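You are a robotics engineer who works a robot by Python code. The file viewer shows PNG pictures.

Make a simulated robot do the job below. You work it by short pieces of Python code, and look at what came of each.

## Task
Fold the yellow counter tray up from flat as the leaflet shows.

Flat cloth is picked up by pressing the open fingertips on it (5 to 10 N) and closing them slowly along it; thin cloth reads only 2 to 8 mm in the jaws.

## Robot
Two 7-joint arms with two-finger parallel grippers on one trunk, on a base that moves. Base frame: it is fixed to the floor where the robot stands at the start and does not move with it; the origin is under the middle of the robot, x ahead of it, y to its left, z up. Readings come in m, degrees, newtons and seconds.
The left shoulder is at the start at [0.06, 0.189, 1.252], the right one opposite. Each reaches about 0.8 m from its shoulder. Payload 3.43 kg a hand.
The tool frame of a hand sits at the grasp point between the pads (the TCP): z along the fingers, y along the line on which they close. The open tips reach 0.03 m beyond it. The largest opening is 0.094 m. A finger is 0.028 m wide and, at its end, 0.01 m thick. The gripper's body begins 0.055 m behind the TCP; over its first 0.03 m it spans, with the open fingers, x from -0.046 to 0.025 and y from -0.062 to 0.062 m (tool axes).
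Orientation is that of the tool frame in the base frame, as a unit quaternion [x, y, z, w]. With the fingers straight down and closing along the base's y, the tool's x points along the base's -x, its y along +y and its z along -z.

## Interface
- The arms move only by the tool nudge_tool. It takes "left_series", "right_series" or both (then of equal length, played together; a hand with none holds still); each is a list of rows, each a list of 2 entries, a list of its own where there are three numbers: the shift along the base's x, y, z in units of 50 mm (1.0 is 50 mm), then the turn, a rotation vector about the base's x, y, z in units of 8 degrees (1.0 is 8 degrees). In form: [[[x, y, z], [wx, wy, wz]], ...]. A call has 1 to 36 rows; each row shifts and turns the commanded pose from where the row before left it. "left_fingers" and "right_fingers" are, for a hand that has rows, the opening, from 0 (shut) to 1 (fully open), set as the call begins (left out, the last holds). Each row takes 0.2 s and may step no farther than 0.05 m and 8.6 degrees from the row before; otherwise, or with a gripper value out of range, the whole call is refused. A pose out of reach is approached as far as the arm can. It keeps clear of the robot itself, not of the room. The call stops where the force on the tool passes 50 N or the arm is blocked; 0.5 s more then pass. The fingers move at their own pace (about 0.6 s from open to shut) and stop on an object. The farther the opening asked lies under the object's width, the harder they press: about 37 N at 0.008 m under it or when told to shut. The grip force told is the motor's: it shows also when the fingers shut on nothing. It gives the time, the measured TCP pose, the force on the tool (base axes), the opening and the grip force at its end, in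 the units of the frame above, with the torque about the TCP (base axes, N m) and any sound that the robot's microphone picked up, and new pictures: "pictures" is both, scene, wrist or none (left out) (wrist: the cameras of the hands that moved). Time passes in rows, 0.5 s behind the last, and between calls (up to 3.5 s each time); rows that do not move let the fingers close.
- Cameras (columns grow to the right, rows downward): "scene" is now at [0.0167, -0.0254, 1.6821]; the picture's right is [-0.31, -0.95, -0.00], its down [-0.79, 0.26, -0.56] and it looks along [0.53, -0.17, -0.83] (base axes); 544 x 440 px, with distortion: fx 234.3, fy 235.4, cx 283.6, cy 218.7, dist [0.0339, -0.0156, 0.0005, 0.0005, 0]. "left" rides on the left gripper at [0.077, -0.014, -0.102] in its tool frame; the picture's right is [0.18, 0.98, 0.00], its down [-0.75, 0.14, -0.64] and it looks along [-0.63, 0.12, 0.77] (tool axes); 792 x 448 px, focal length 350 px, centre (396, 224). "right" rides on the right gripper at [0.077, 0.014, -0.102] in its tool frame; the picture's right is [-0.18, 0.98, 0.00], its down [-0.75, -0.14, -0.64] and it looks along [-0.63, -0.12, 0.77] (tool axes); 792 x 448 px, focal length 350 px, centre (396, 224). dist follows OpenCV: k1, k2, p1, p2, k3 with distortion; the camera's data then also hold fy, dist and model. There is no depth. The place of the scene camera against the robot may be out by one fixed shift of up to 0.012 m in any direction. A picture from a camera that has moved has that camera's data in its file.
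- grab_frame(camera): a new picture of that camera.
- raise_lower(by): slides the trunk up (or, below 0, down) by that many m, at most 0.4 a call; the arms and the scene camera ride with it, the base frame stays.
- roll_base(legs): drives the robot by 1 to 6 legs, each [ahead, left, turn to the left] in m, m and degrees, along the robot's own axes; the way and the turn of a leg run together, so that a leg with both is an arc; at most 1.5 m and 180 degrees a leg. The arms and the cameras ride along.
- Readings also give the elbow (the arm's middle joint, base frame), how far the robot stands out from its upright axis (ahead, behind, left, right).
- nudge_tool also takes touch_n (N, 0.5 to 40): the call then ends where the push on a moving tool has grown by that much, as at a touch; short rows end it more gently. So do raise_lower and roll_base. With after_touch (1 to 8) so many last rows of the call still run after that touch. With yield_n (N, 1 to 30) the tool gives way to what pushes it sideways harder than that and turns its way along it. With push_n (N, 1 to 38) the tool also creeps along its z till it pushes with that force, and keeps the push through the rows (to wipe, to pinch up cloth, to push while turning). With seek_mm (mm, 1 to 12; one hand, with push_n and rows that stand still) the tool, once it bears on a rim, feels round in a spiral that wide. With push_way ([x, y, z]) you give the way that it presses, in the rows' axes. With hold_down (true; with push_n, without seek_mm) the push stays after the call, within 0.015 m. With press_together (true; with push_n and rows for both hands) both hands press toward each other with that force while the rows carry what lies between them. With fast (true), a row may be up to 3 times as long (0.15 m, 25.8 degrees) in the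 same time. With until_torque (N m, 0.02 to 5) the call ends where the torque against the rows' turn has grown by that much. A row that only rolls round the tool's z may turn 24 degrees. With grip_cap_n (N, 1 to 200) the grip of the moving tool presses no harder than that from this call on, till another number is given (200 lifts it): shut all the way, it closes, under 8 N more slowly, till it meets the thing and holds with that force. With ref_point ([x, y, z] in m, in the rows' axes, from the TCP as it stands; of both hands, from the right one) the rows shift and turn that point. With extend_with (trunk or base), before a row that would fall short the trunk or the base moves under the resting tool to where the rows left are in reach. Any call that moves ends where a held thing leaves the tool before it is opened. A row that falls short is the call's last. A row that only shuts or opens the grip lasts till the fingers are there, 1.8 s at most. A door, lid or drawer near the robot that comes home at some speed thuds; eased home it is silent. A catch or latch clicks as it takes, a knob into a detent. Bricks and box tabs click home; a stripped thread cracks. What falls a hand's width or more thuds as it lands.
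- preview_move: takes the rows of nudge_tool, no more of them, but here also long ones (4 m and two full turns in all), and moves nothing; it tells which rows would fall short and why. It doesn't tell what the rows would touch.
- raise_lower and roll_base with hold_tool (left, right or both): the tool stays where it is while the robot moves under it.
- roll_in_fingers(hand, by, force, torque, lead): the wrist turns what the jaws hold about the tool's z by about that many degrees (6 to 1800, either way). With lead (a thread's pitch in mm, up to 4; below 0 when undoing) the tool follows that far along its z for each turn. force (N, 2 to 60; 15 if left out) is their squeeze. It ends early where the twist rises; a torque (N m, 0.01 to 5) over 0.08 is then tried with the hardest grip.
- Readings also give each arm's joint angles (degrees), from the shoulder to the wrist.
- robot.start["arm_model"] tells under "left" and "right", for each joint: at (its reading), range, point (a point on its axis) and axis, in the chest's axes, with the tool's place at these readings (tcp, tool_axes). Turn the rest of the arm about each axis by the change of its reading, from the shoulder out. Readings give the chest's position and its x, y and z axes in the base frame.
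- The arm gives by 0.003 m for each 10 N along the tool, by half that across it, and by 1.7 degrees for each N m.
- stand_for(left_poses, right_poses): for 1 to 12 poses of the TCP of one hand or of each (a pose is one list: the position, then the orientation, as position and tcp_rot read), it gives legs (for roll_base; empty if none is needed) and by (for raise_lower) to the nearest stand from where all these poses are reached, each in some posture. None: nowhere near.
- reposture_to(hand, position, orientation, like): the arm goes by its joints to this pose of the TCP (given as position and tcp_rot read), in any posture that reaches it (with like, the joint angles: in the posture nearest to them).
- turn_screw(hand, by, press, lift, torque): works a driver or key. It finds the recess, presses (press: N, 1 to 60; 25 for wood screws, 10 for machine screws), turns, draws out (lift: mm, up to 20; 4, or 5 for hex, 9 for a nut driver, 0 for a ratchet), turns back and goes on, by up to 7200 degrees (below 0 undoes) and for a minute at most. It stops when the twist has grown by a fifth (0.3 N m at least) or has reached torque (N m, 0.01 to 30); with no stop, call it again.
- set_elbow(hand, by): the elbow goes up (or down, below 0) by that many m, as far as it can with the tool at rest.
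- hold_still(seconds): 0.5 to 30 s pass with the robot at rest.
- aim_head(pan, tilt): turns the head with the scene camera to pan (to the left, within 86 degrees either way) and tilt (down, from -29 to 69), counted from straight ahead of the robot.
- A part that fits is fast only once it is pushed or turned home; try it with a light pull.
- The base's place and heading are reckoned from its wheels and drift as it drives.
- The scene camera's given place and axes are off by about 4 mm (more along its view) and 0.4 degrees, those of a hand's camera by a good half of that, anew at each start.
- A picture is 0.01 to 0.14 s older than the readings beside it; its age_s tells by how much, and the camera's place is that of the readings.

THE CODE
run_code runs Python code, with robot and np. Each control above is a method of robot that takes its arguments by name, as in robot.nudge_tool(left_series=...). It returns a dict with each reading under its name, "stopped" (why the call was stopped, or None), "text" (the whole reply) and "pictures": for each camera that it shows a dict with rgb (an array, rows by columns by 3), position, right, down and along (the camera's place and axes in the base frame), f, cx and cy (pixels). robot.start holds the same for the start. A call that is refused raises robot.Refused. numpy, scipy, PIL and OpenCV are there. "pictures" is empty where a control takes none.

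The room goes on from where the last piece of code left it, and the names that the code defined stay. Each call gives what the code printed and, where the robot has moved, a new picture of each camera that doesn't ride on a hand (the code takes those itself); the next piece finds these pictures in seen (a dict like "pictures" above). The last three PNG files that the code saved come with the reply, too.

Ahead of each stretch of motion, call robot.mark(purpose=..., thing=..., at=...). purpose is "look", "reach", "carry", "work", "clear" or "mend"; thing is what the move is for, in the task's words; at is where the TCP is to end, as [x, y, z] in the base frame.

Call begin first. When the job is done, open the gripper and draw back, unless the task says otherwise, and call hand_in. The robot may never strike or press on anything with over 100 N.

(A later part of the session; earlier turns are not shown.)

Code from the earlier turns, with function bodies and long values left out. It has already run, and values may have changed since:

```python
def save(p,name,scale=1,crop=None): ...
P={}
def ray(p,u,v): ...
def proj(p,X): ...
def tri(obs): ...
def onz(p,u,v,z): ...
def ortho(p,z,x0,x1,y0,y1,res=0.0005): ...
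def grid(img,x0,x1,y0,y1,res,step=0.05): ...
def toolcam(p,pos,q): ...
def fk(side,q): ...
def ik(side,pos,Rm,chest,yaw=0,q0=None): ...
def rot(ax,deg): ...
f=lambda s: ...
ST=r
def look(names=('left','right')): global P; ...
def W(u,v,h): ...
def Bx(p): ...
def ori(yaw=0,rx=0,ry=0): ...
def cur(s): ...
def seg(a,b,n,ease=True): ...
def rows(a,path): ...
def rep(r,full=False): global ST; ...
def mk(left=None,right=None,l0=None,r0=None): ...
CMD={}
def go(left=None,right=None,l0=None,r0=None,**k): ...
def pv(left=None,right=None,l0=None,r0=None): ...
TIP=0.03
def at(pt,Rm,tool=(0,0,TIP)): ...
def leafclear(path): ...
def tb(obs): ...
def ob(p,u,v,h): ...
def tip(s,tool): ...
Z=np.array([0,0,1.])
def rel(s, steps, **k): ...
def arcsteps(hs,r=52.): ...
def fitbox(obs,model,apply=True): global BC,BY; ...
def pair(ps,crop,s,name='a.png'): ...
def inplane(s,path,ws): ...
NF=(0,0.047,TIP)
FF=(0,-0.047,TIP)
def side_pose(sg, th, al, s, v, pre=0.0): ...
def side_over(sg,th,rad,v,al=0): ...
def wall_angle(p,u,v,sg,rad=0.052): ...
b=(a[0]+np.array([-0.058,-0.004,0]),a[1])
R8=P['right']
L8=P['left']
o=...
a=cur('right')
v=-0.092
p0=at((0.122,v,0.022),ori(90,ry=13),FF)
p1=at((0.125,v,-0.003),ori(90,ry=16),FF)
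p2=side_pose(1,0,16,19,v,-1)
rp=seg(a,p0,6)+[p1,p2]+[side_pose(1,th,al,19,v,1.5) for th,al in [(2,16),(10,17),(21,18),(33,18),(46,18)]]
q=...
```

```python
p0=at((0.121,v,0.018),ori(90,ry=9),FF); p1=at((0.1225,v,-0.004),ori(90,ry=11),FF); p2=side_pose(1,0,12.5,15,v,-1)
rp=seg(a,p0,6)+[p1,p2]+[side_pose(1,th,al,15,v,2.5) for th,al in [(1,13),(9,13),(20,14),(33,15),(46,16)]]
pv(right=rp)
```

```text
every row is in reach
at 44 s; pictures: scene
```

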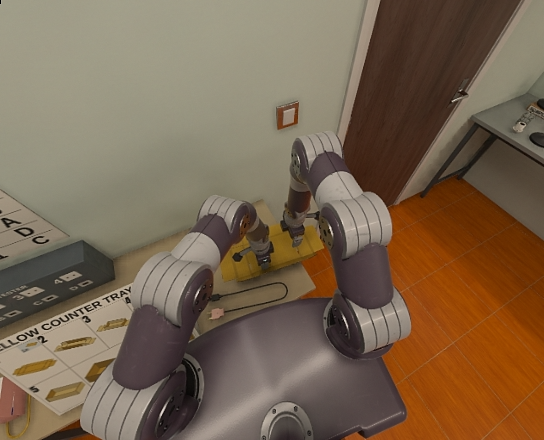

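```python
robot.mark(purpose="work",thing="hold the tray's floor down",at=cur('left')[0].tolist())
go(left=[cur('left')]*3,push_n=26,push_way=[0,0,-1],hold_down=True)
robot.mark(purpose="work",thing="fold the far side wall up",at=rp[-1][0].tolist())
go(right=rp,r0=CMD['right'])
print(tip('right',FF))
look()
```

```text
t 45.0 stopped: None ["left joints allow a turn about the tool's z of: [110.0, -220.0]"]
  l box [-36.1  46.6  30. ] z [ 0.001 -0.007 -1.   ] y [ 1.    -0.015  0.001] F [-1.7, 2.5, 27.8] T [0.16, 0.02, -0.02] w 0.0392 0.1 q [-35  65  26  69   1  19 -55]
  r box [  7.6 -89.   99.8] z [ 0.18  -0.003 -0.984] y [-0.984 -0.006 -0.18 ] F [-0.2, 0.3, 0.0] T [0.0, 0.01, 0.0] w 0.0939 0.1 q [  0  47  29  94 -22  -1 -71]
t 48.4 stopped: None ["right joints allow a turn about the tool's z of: [260.0, -80.0]"]
  l box [-36.2  46.4  30. ] z [-0.002 -0.007 -1.   ] y [ 1.    -0.018 -0.001] F [-4.0, 2.1, 26.3] T [0.18, -0.03, -0.1] w 0.0392 0.3 q [-35  65  26  69   1  19 -54]
  r box [ 61.  -92.1  64.2] z [-0.268  0.003 -0.964] y [-0.964 -0.002  0.268] F [4.0, -1.8, 0.1] T [-0.04, -0.12, -0.07] w 0.0939 0.0 q [  0  84  -6  66  -1  51 -92]
[ 98.3 -91.9  22.7]
at 48 s; pictures: scene, l.png, r.png
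```

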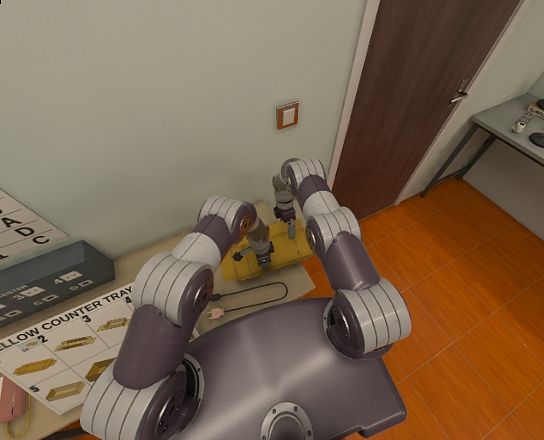

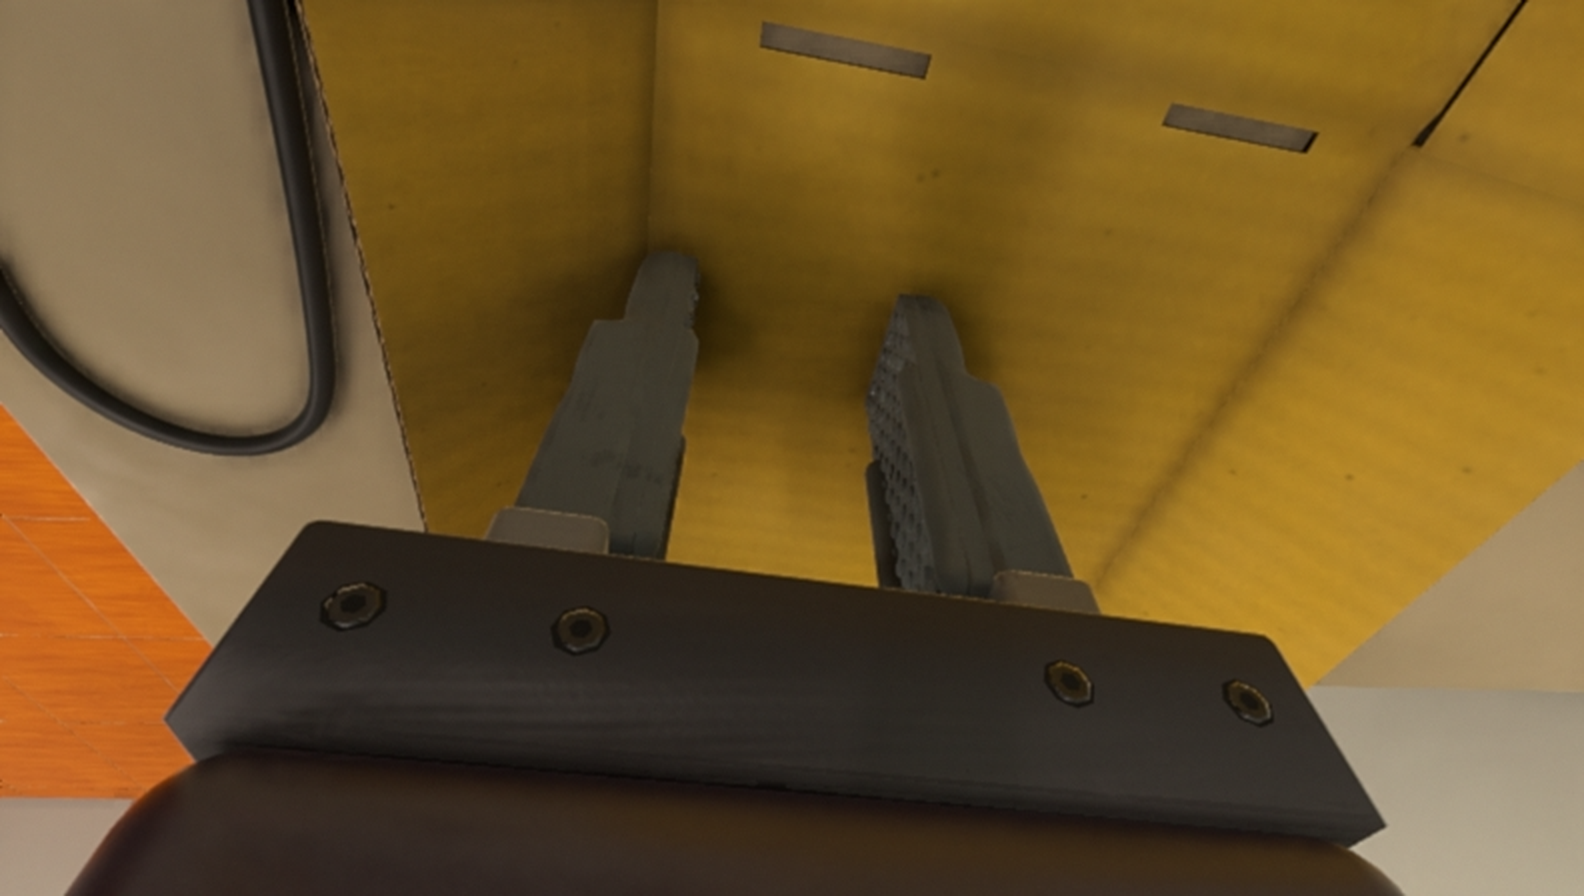

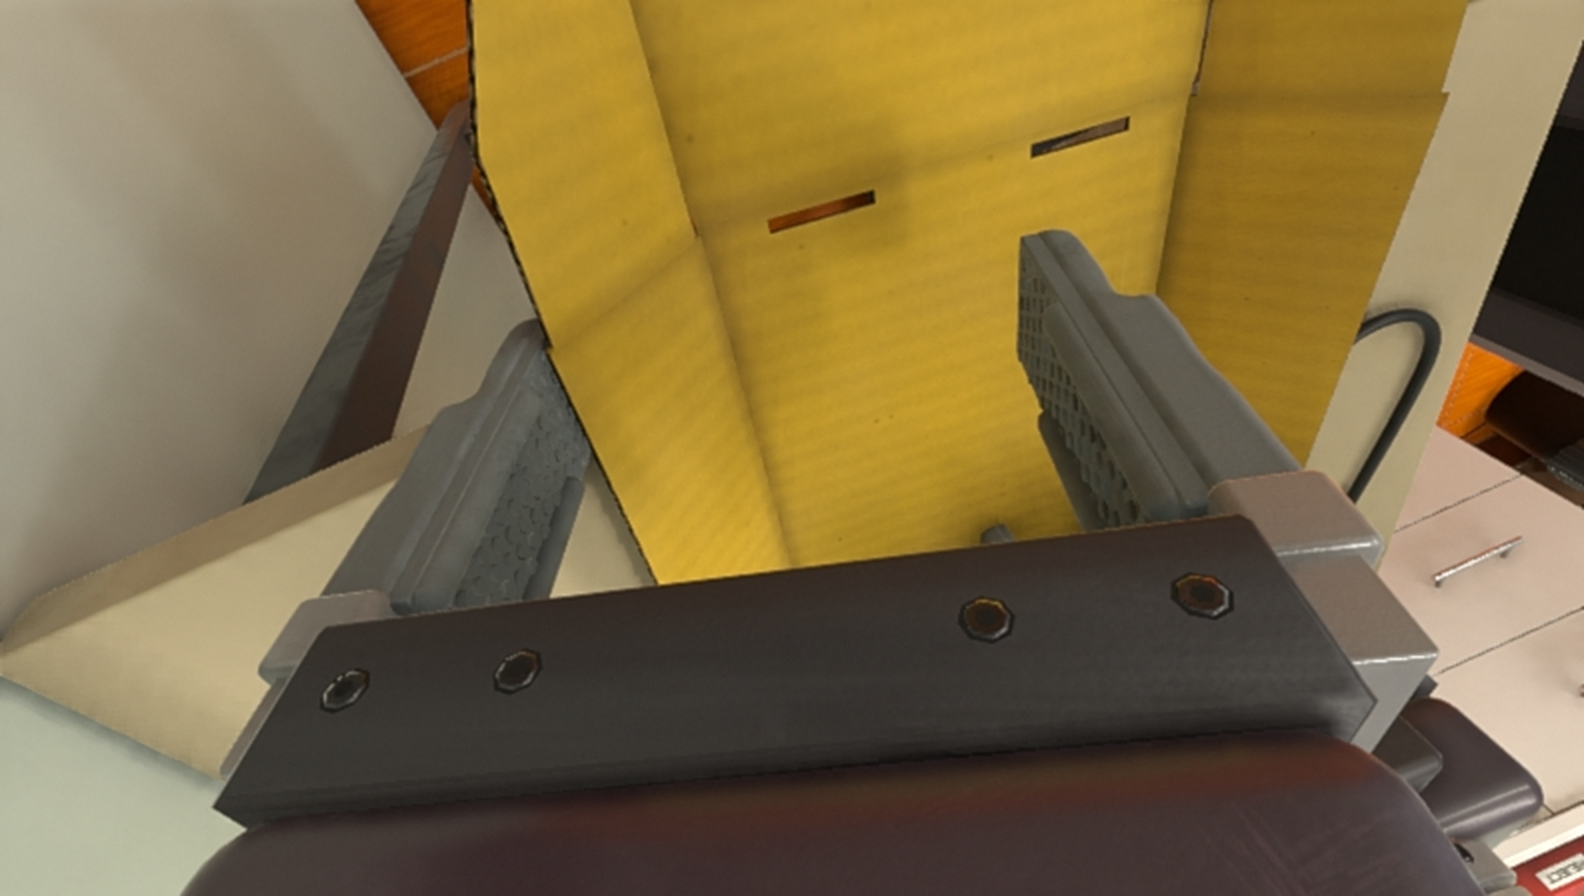

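```python
rp=[side_pose(1,60,15,15,-0.091),side_pose(1,74,14,14,-0.088)]+[side_over(1,th,40,vv,12) for th,vv in [(89,-0.084),(104,-0.08),(119,-0.078),(133,-0.078),(145,-0.078),(154,-0.078)]]
robot.mark(purpose="work",thing="fold the far side wall up",at=rp[-1][0].tolist())
go(right=rp+rp[-1:]*2,r0=CMD['right'])
print(tip('right',FF))
look(); R9,L9=P['right'],P['left']; save(R9,'a.png',2)
rp=[side_over(1,th,rad,-0.078,10) for th,rad in [(135,42),(112,46),(95,54),(93,64)]]
robot.mark(purpose="clear",thing="far side wall",at=rp[-1][0].tolist())
go(right=rp,r0=CMD['right'])
look()
```

```text
t 50.6 stopped: None ["right joints allow a turn about the tool's z of: [130.0, -80.0]"]
  l box [-36.1  46.3  30. ] z [ 0.001 -0.007 -1.   ] y [ 1.    -0.018  0.001] F [-0.7, 2.7, 24.6] T [0.22, 0.03, -0.1] w 0.0392 0.0 q [-35  65  26  69   1  20 -55]
  r box [ -6.4 -77.   60. ] z [-0.189 -0.002 -0.982] y [-0.982 -0.001  0.189] F [1.3, 0.2, 8.4] T [0.05, -0.43, -0.02] w 0.0938 0.0 q [ -1  71   4  89   0  27 -90]
[ 34.1 -77.1  21.7]
t 52.5 stopped: None ["right joints allow a turn about the tool's z of: [260.0, -80.0]"]
  l box [-36.1  46.3  30. ] z [-0.002 -0.007 -1.   ] y [ 1.    -0.018 -0.001] F [-2.3, 2.1, 25.1] T [0.17, -0.01, -0.07] w 0.0392 0.0 q [-35  65  26  69   1  19 -55]
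  r box [ 24.2 -79.  101.4] z [-0.17   0.001 -0.985] y [-0.985 -0.004  0.17 ] F [-0.3, 0.0, 0.6] T [-0.01, -0.01, 0.04] w 0.0939 0.1 q [ -1  67   1  88   0  33 -91]
at 52 s; pictures: scene, a.png, l.png, r.png
```

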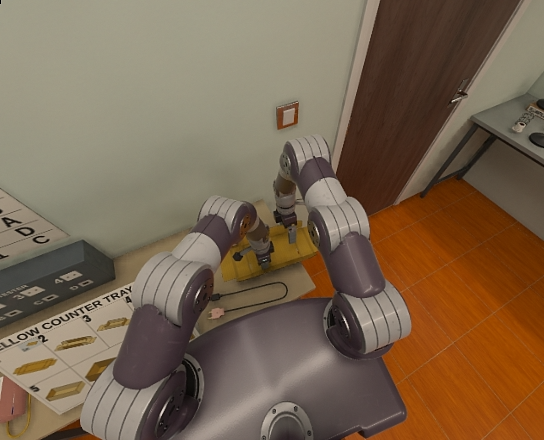

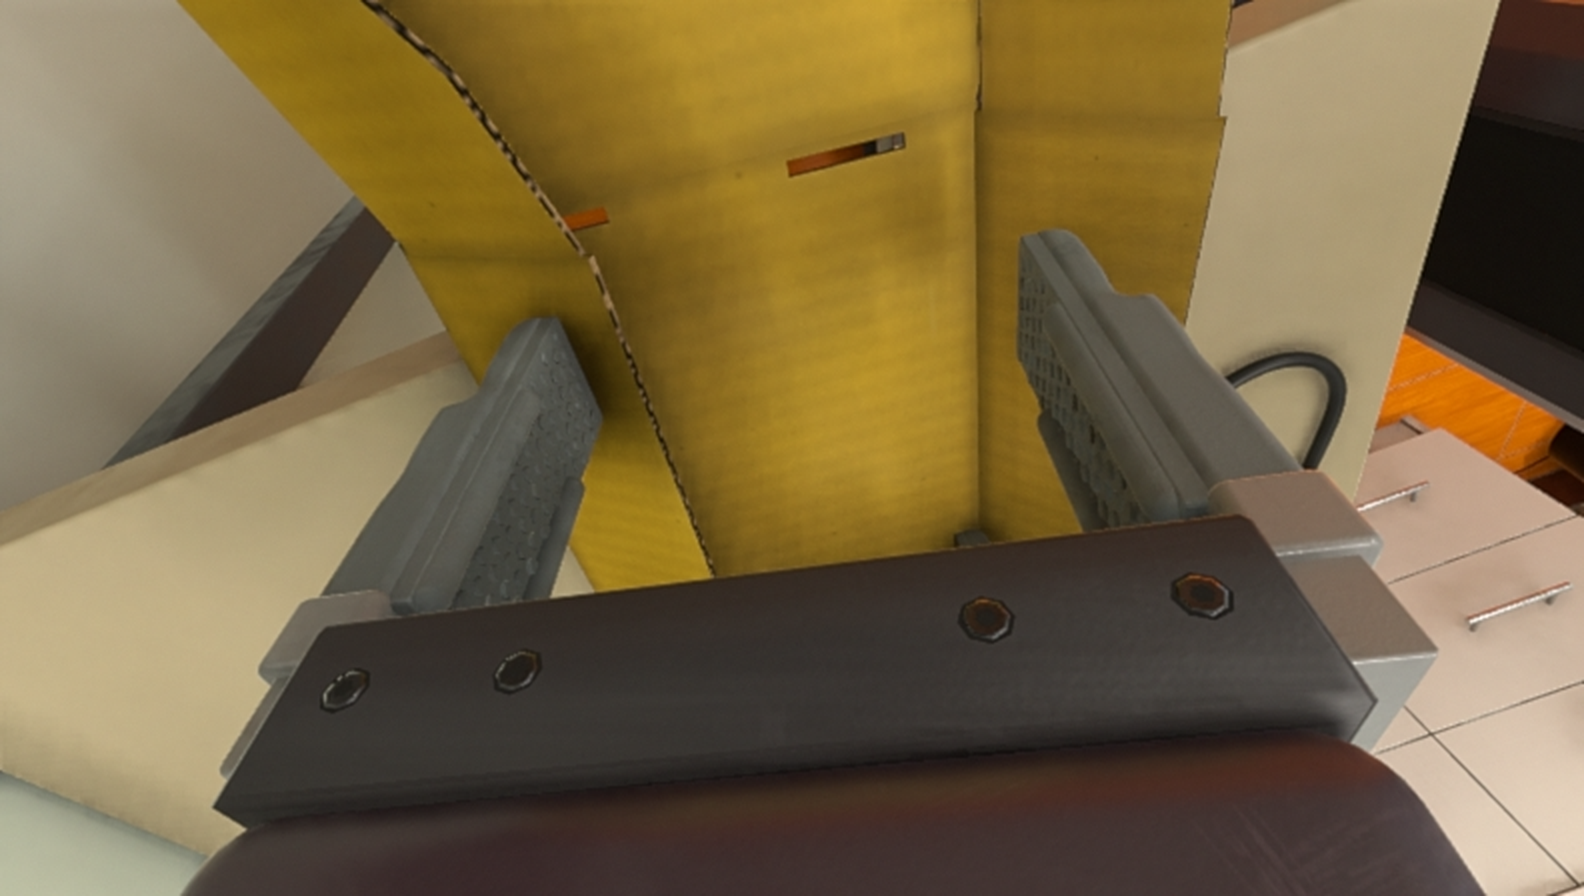

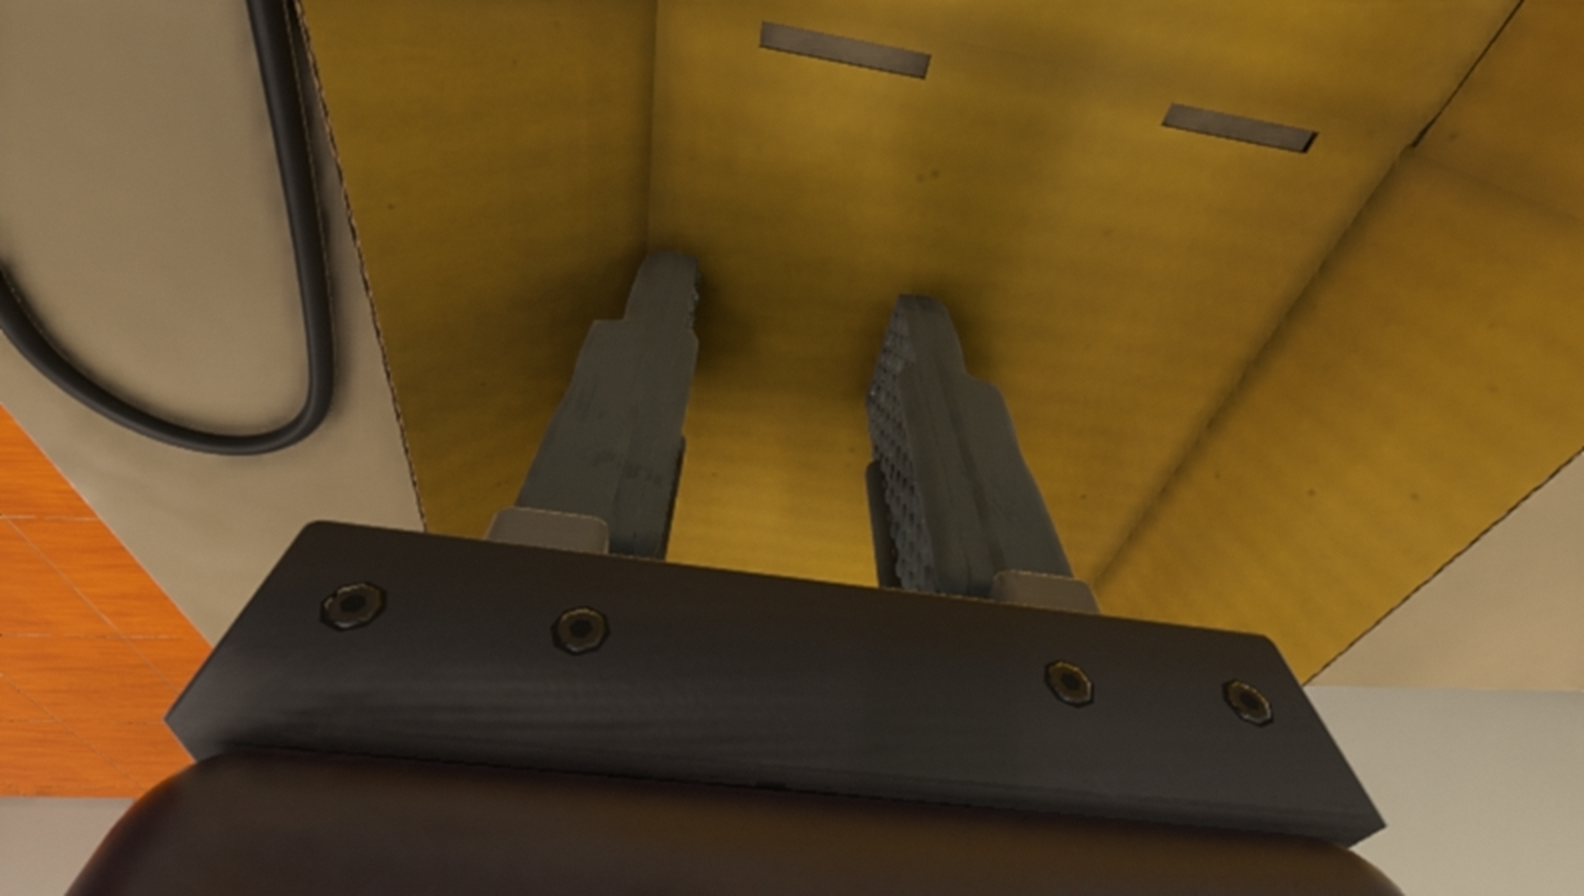

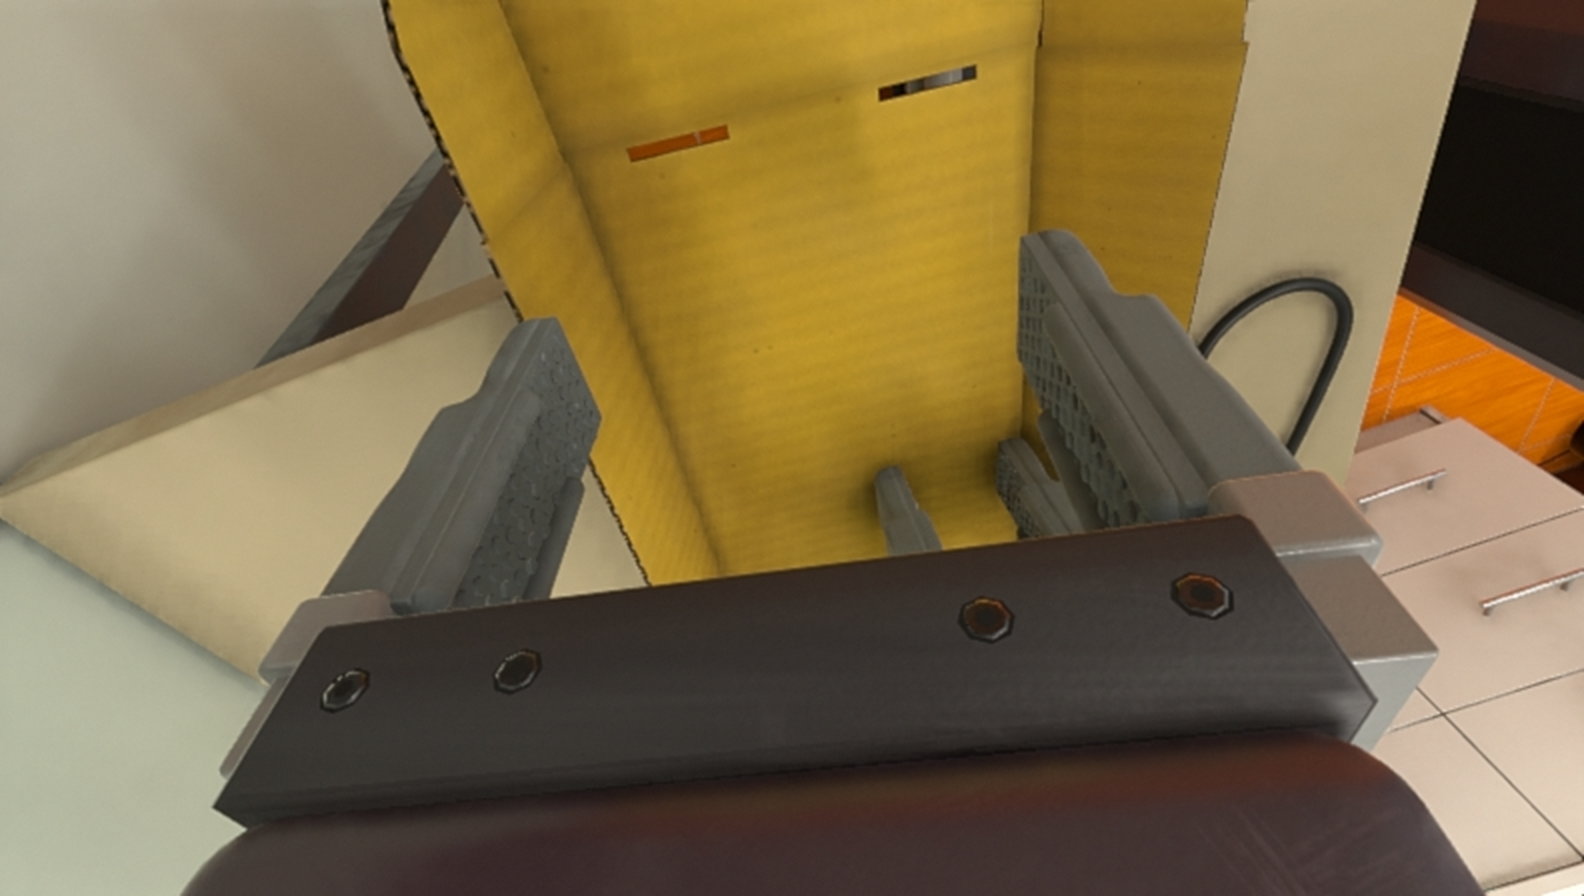

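```python
print('over',wall_angle(R9,592,257,1),wall_angle(R9,712,572,1))
print('rest',wall_angle(P['right'],484,244,1),wall_angle(P['right'],648,580,1),wall_angle(P['left'],1450,565,1))
print('near',wall_angle(P['right'],1247,42,-1))
save(L9,'a.png',2)
save(seen['scene'],'b.png',8,(190,170,350,320))
```

```text
over [(149.5, -103.0), (-129.9, -78.3)] [(148.2, -8.2), (-127.9, 65.5)]
rest [(77.3, -105.8), (-40.4, -78.5)] [(77.0, 7.8), (-40.0, 97.0)] [(68.5, 47.4), (47.9, 38.3)]
near [(46.1, -104.4), (29.1, -100.7)]
at 52 s; pictures: a.png, b.png
```

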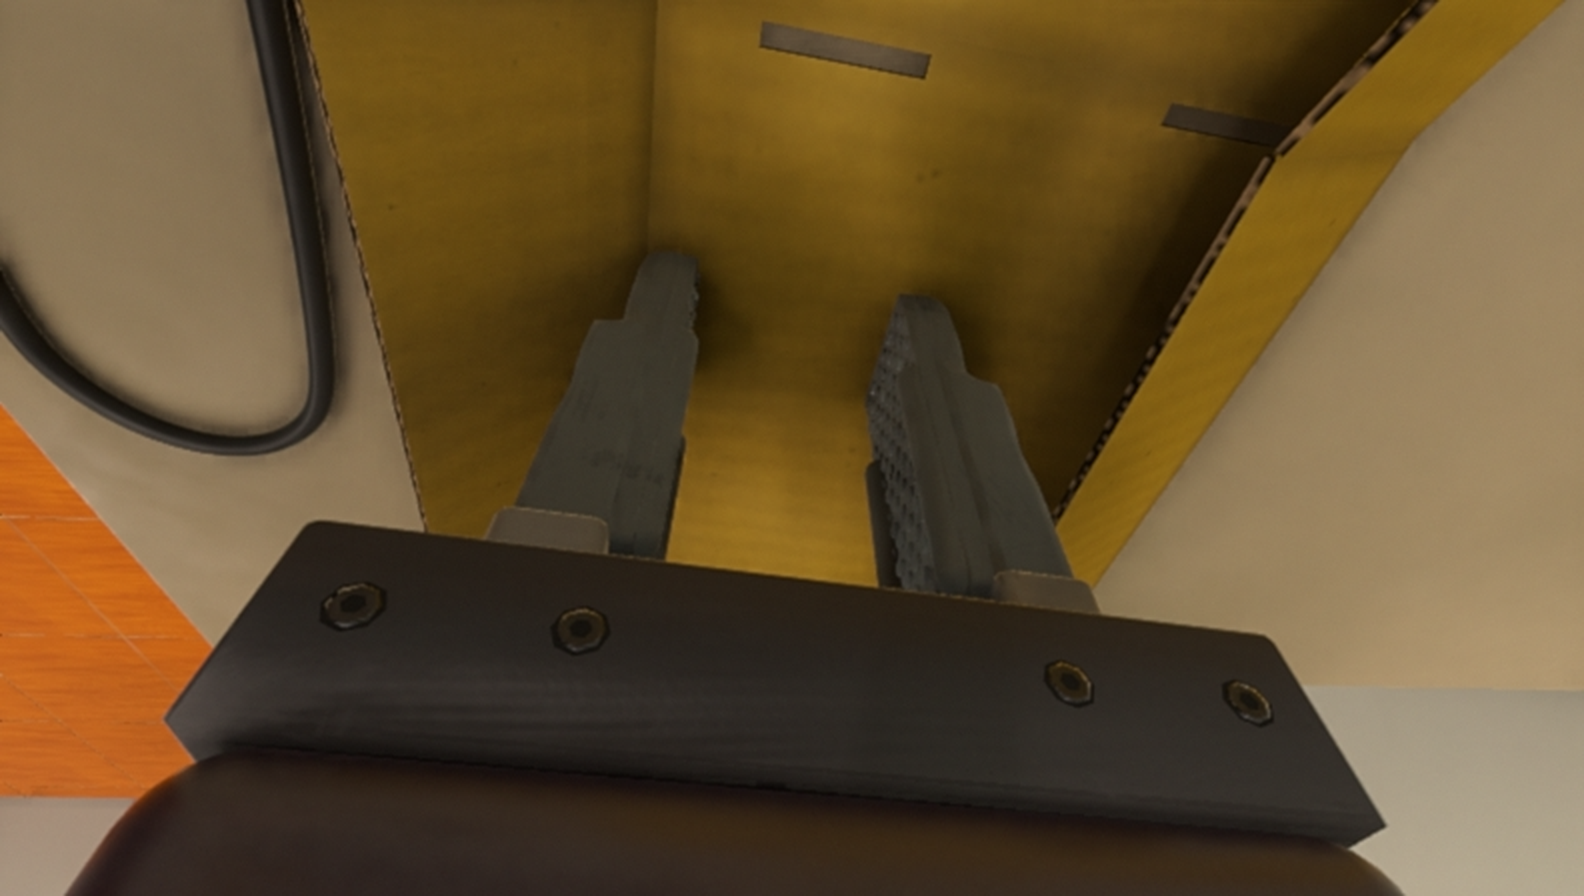

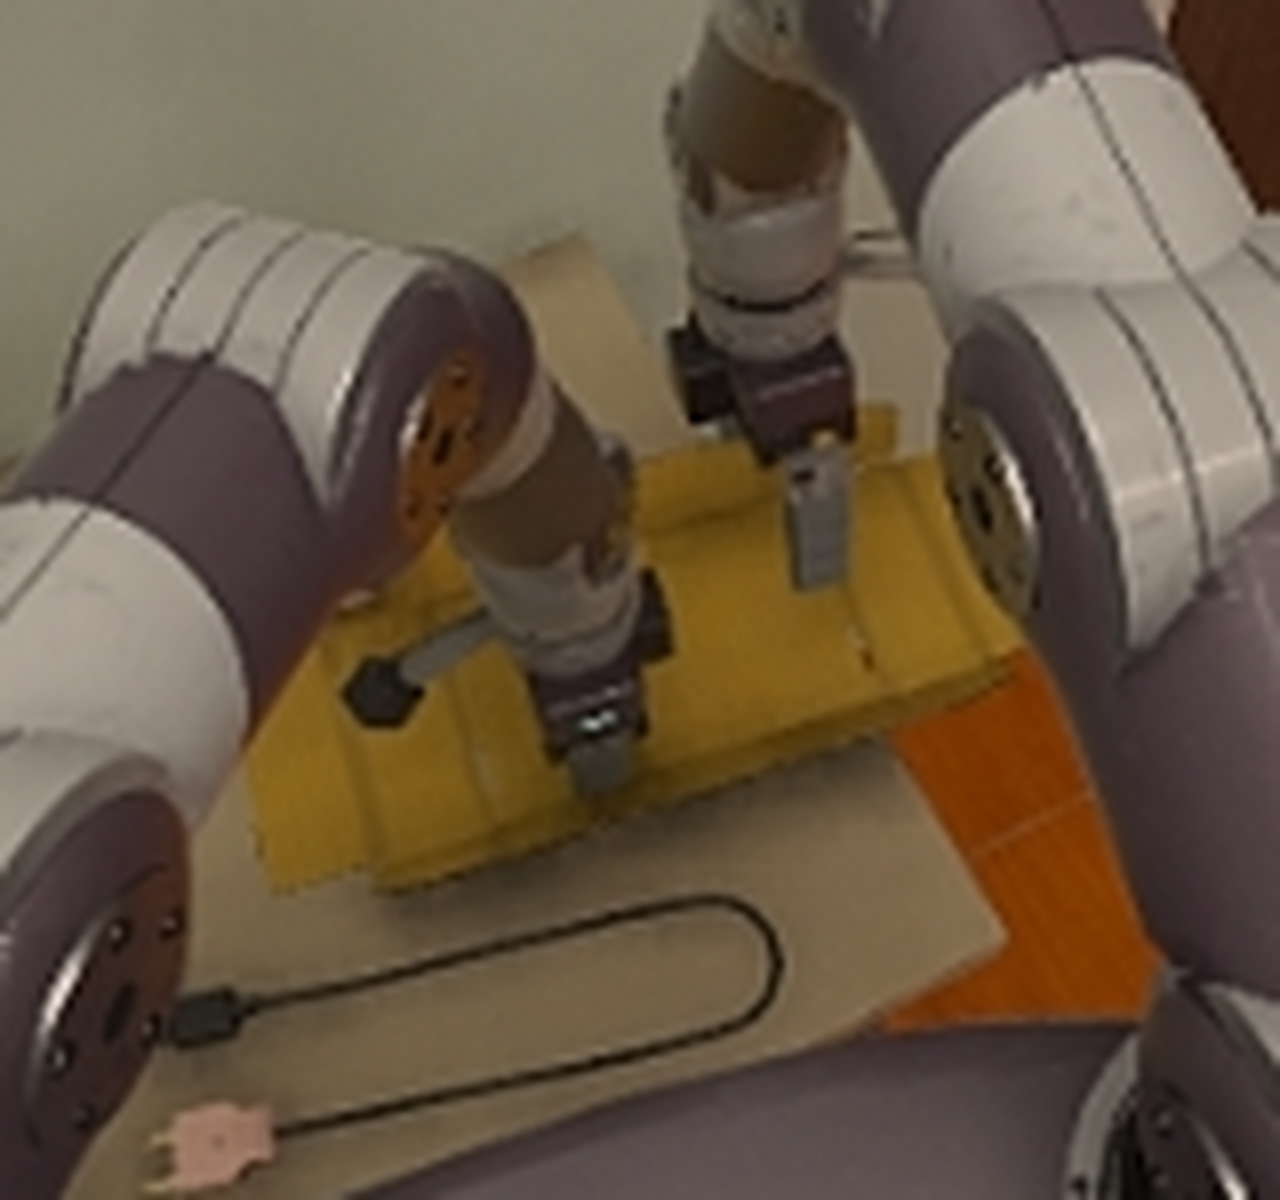

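```python
a=cur('left'); Lh=ori(-90); l1=(a[0]+Z*0.013,a[1]); l2=at((0.018,0.05,0.010),Lh)
lp=[l1]+seg(l1,l2,4)
r1=at((-0.106,-0.078,0.053),ori(90,ry=6),NF); r2=at((-0.105,-0.078,0.029),ori(90,ry=5),NF)
rp=seg(CMD['right'],r1,4)+[r2]
robot.mark(purpose="reach",thing="near side wall",at=r2[0].tolist())
go(lp,rp,r0=CMD['right'])
robot.mark(purpose="work",thing="hold the tray's floor down",at=at((0.018,0.05,0),Lh)[0].tolist())
go(left=[cur('left')]*4,push_n=26,push_way=[0,0,-1],hold_down=True)
print(tip('left',(0,0,TIP)),tip('right',NF))
look()
```

```text
t 54.5 stopped: None ["left joints allow a turn about the tool's z of: [110.0, -230.0]", "right joints allow a turn about the tool's z of: [260.0, -80.0]"]
  l box [17.9 51.5 31.4] z [-0.006  0.003 -1.   ] y [ 1.     0.002 -0.006] F [0.3, -0.1, 0.3] T [0.02, 0.01, -0.01] w 0.0392 0.0 q [-31  72  20  60   0  28 -57]
  r box [-54.3 -78.4  55.4] z [-0.085 -0.001 -0.996] y [-0.996 -0.002  0.085] F [0.2, 0.1, -0.1] T [-0.01, 0.01, 0.01] w 0.0939 0.0 q [ -2  63  12 102  -2   7 -89]
t 55.5 stopped: None ["left joints allow a turn about the tool's z of: [110.0, -230.0]"]
  l box [17.3 49.2 30.7] z [-0.003  0.003 -1.   ] y [ 1.     0.002 -0.003] F [-7.0, 2.4, 26.7] T [0.06, 0.1, -0.01] w 0.0386 0.1 q [-31  73  20  59   0  29 -57]
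  r box [-55.9 -78.2  55.7] z [-0.085 -0.001 -0.996] y [-0.996 -0.002  0.085] F [-0.1, 0.0, 0.4] T [-0.02, -0.02, 0.02] w 0.0939 0.1 q [ -2  64  12 102  -1   7 -89]
[17.2 49.3  0.7] [-105.2  -78.4   29.8]
at 56 s; pictures: scene, l.png, r.png
```

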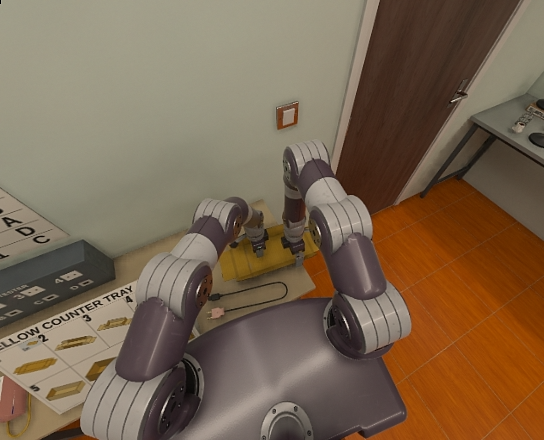

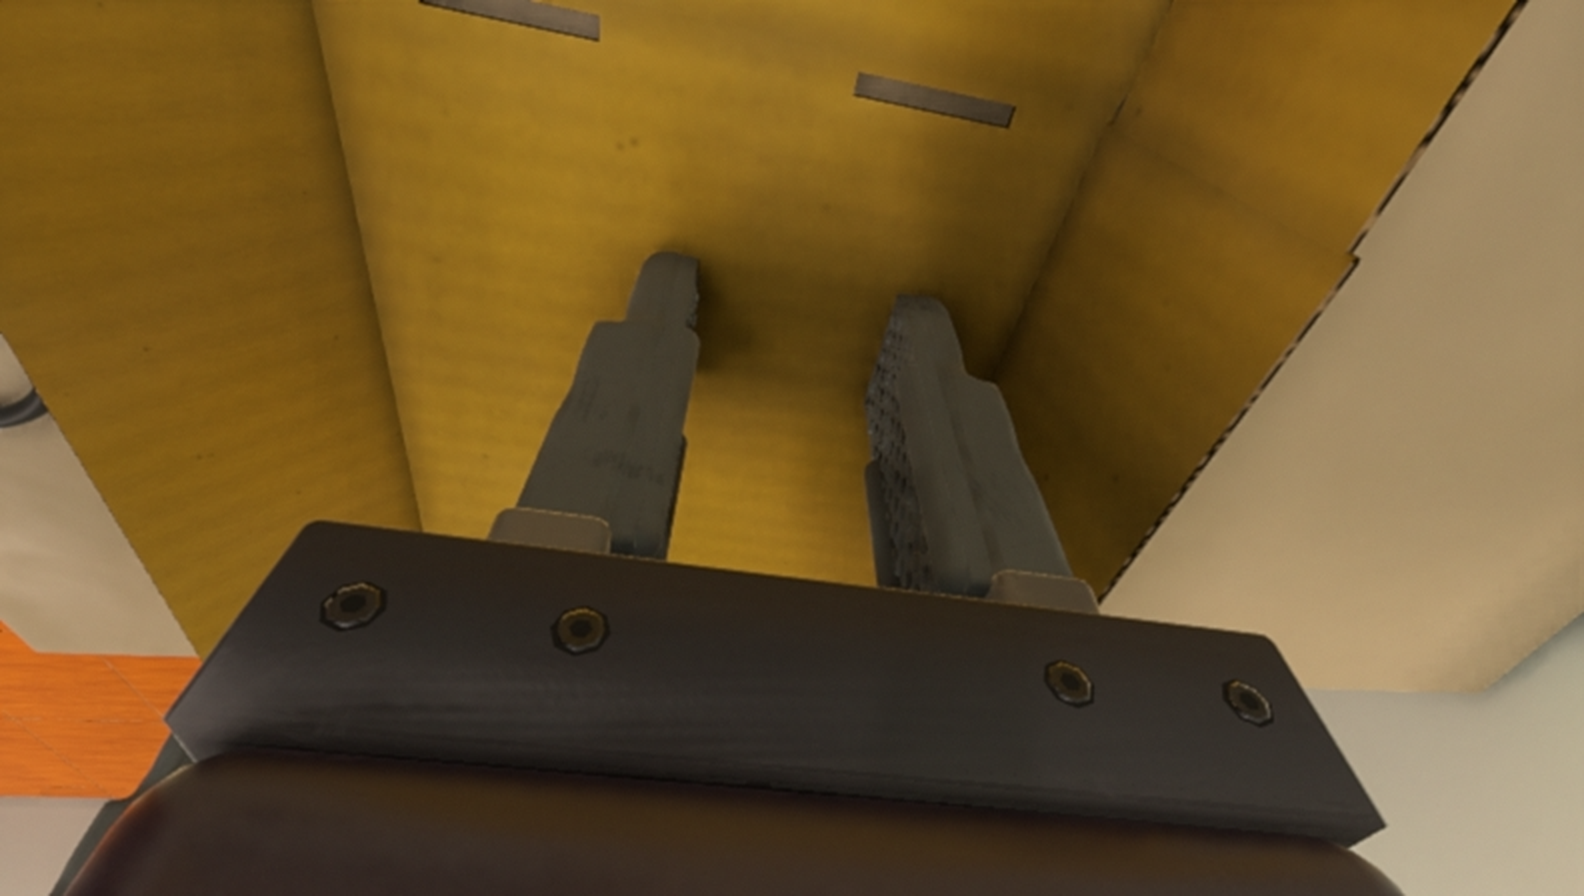

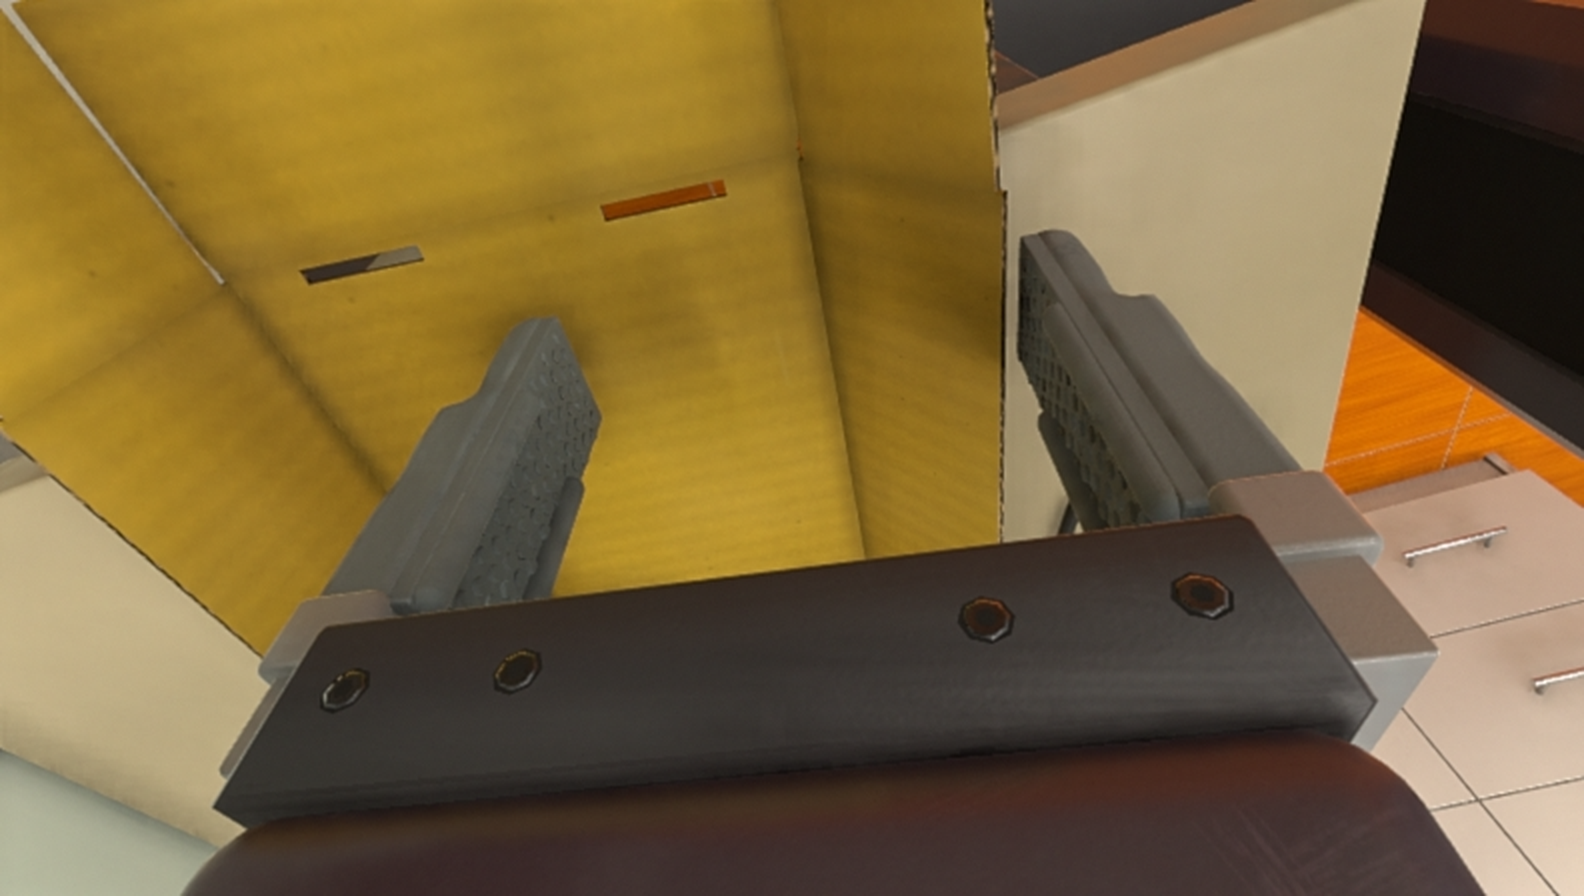

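```python
v=-0.078
rp=[side_pose(-1,60,4,14,v),side_pose(-1,75,3,14,v)]+[side_over(-1,th,39,v,al) for th,al in [(90,0),(105,0),(120,1),(134,3),(146,4),(154,5)]]
rp[0]=side_pose(-1,60,-3,14,v); rp[1]=side_pose(-1,75,-1,14,v)
robot.mark(purpose="work",thing="fold the near side wall up",at=rp[-1][0].tolist())
go(right=rp+rp[-1:],r0=CMD['right'])
look(('right',)); R9=P['right']; save(R9,'a.png',2)
def ear_pose(hand,sg,en,a_tcp,b,h):
    # sg -1 near/+1 far ; en -1 right end/+1 left end ; a inward from the side crease, b inward from the ear crease
    return at((sg*(0.0663-a_tcp),en*(0.1035-b),h),ori(90 if hand=='right' else -90))
rp=[side_over(-1,th,rad,v,al) for th,rad,al in [(135,42,3),(112,47,1),(95,56,0),(90,66,0)]]
robot.mark(purpose="clear",thing="near side wall",at=rp[-1][0].tolist())
go(right=rp,r0=CMD['right'])
e0=ear_pose('right',-1,-1,-0.056,-0.045,0.060); e1=ear_pose('right',-1,-1,-0.056,-0.047,0.026)
robot.mark(purpose="reach",thing="near right ear",at=e1[0].tolist())
go(right=seg(CMD['right'],e0,4)+seg(e0,e1,2),r0=CMD['right'],right_fingers=0.53)
look()
```

```text
t 57.7 stopped: None ["right joints allow a turn about the tool's z of: [150.0, -90.0]"]
  l box [17.7 49.1 30.7] z [ 0.  0. -1.] y [1.    0.005 0.   ] F [-3.1, 2.5, 25.0] T [0.05, 0.11, 0.08] w 0.0386 0.1 q [-31  73  20  58   0  29 -57]
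  r box [ 10.4 -77.3  56.5] z [ 0.082 -0.001 -0.997] y [-0.997 -0.002 -0.082] F [-3.8, -0.8, 6.3] T [0.01, 0.39, 0.04] w 0.0939 0.0 q [ -2  66  10  96  -1   4 -90]
t 59.5 stopped: None ["right joints allow a turn about the tool's z of: [160.0, -80.0]"]
  l box [19.5 51.5 31.1] z [-0.003  0.    -1.   ] y [ 1.     0.005 -0.003] F [-4.6, 2.0, 26.1] T [0.05, 0.11, 0.14] w 0.0386 0.0 q [-31  73  20  59   0  29 -57]
  r box [-22.1 -77.5  97.2] z [ 0.006  0.006 -1.   ] y [-1.    -0.005 -0.006] F [0.0, 0.0, -0.3] T [-0.01, -0.02, 0.04] w 0.0939 0.1 q [ -1  57  11 104   1   8 -92]
t 61.2 stopped: None ["right joints allow a turn about the tool's z of: [270.0, -60.0]"]
  l box [19.5 51.5 31.1] z [-0.003  0.    -1.   ] y [ 1.     0.005 -0.003] F [-4.3, 3.1, 25.7] T [0.08, 0.06, 0.14] w 0.0386 0.1 q [-31  73  20  59   0  29 -57]
  r box [-122.1 -151.1   57.2] z [ 0.006 -0.    -1.   ] y [-1.    -0.005 -0.006] F [-0.7, 0.7, 0.4] T [0.0, 0.0, 0.05] w 0.0505 0.2 q [  14   57   22  113    0  -12 -106]
at 61 s; pictures: scene, a.png, l.png, r.png
```

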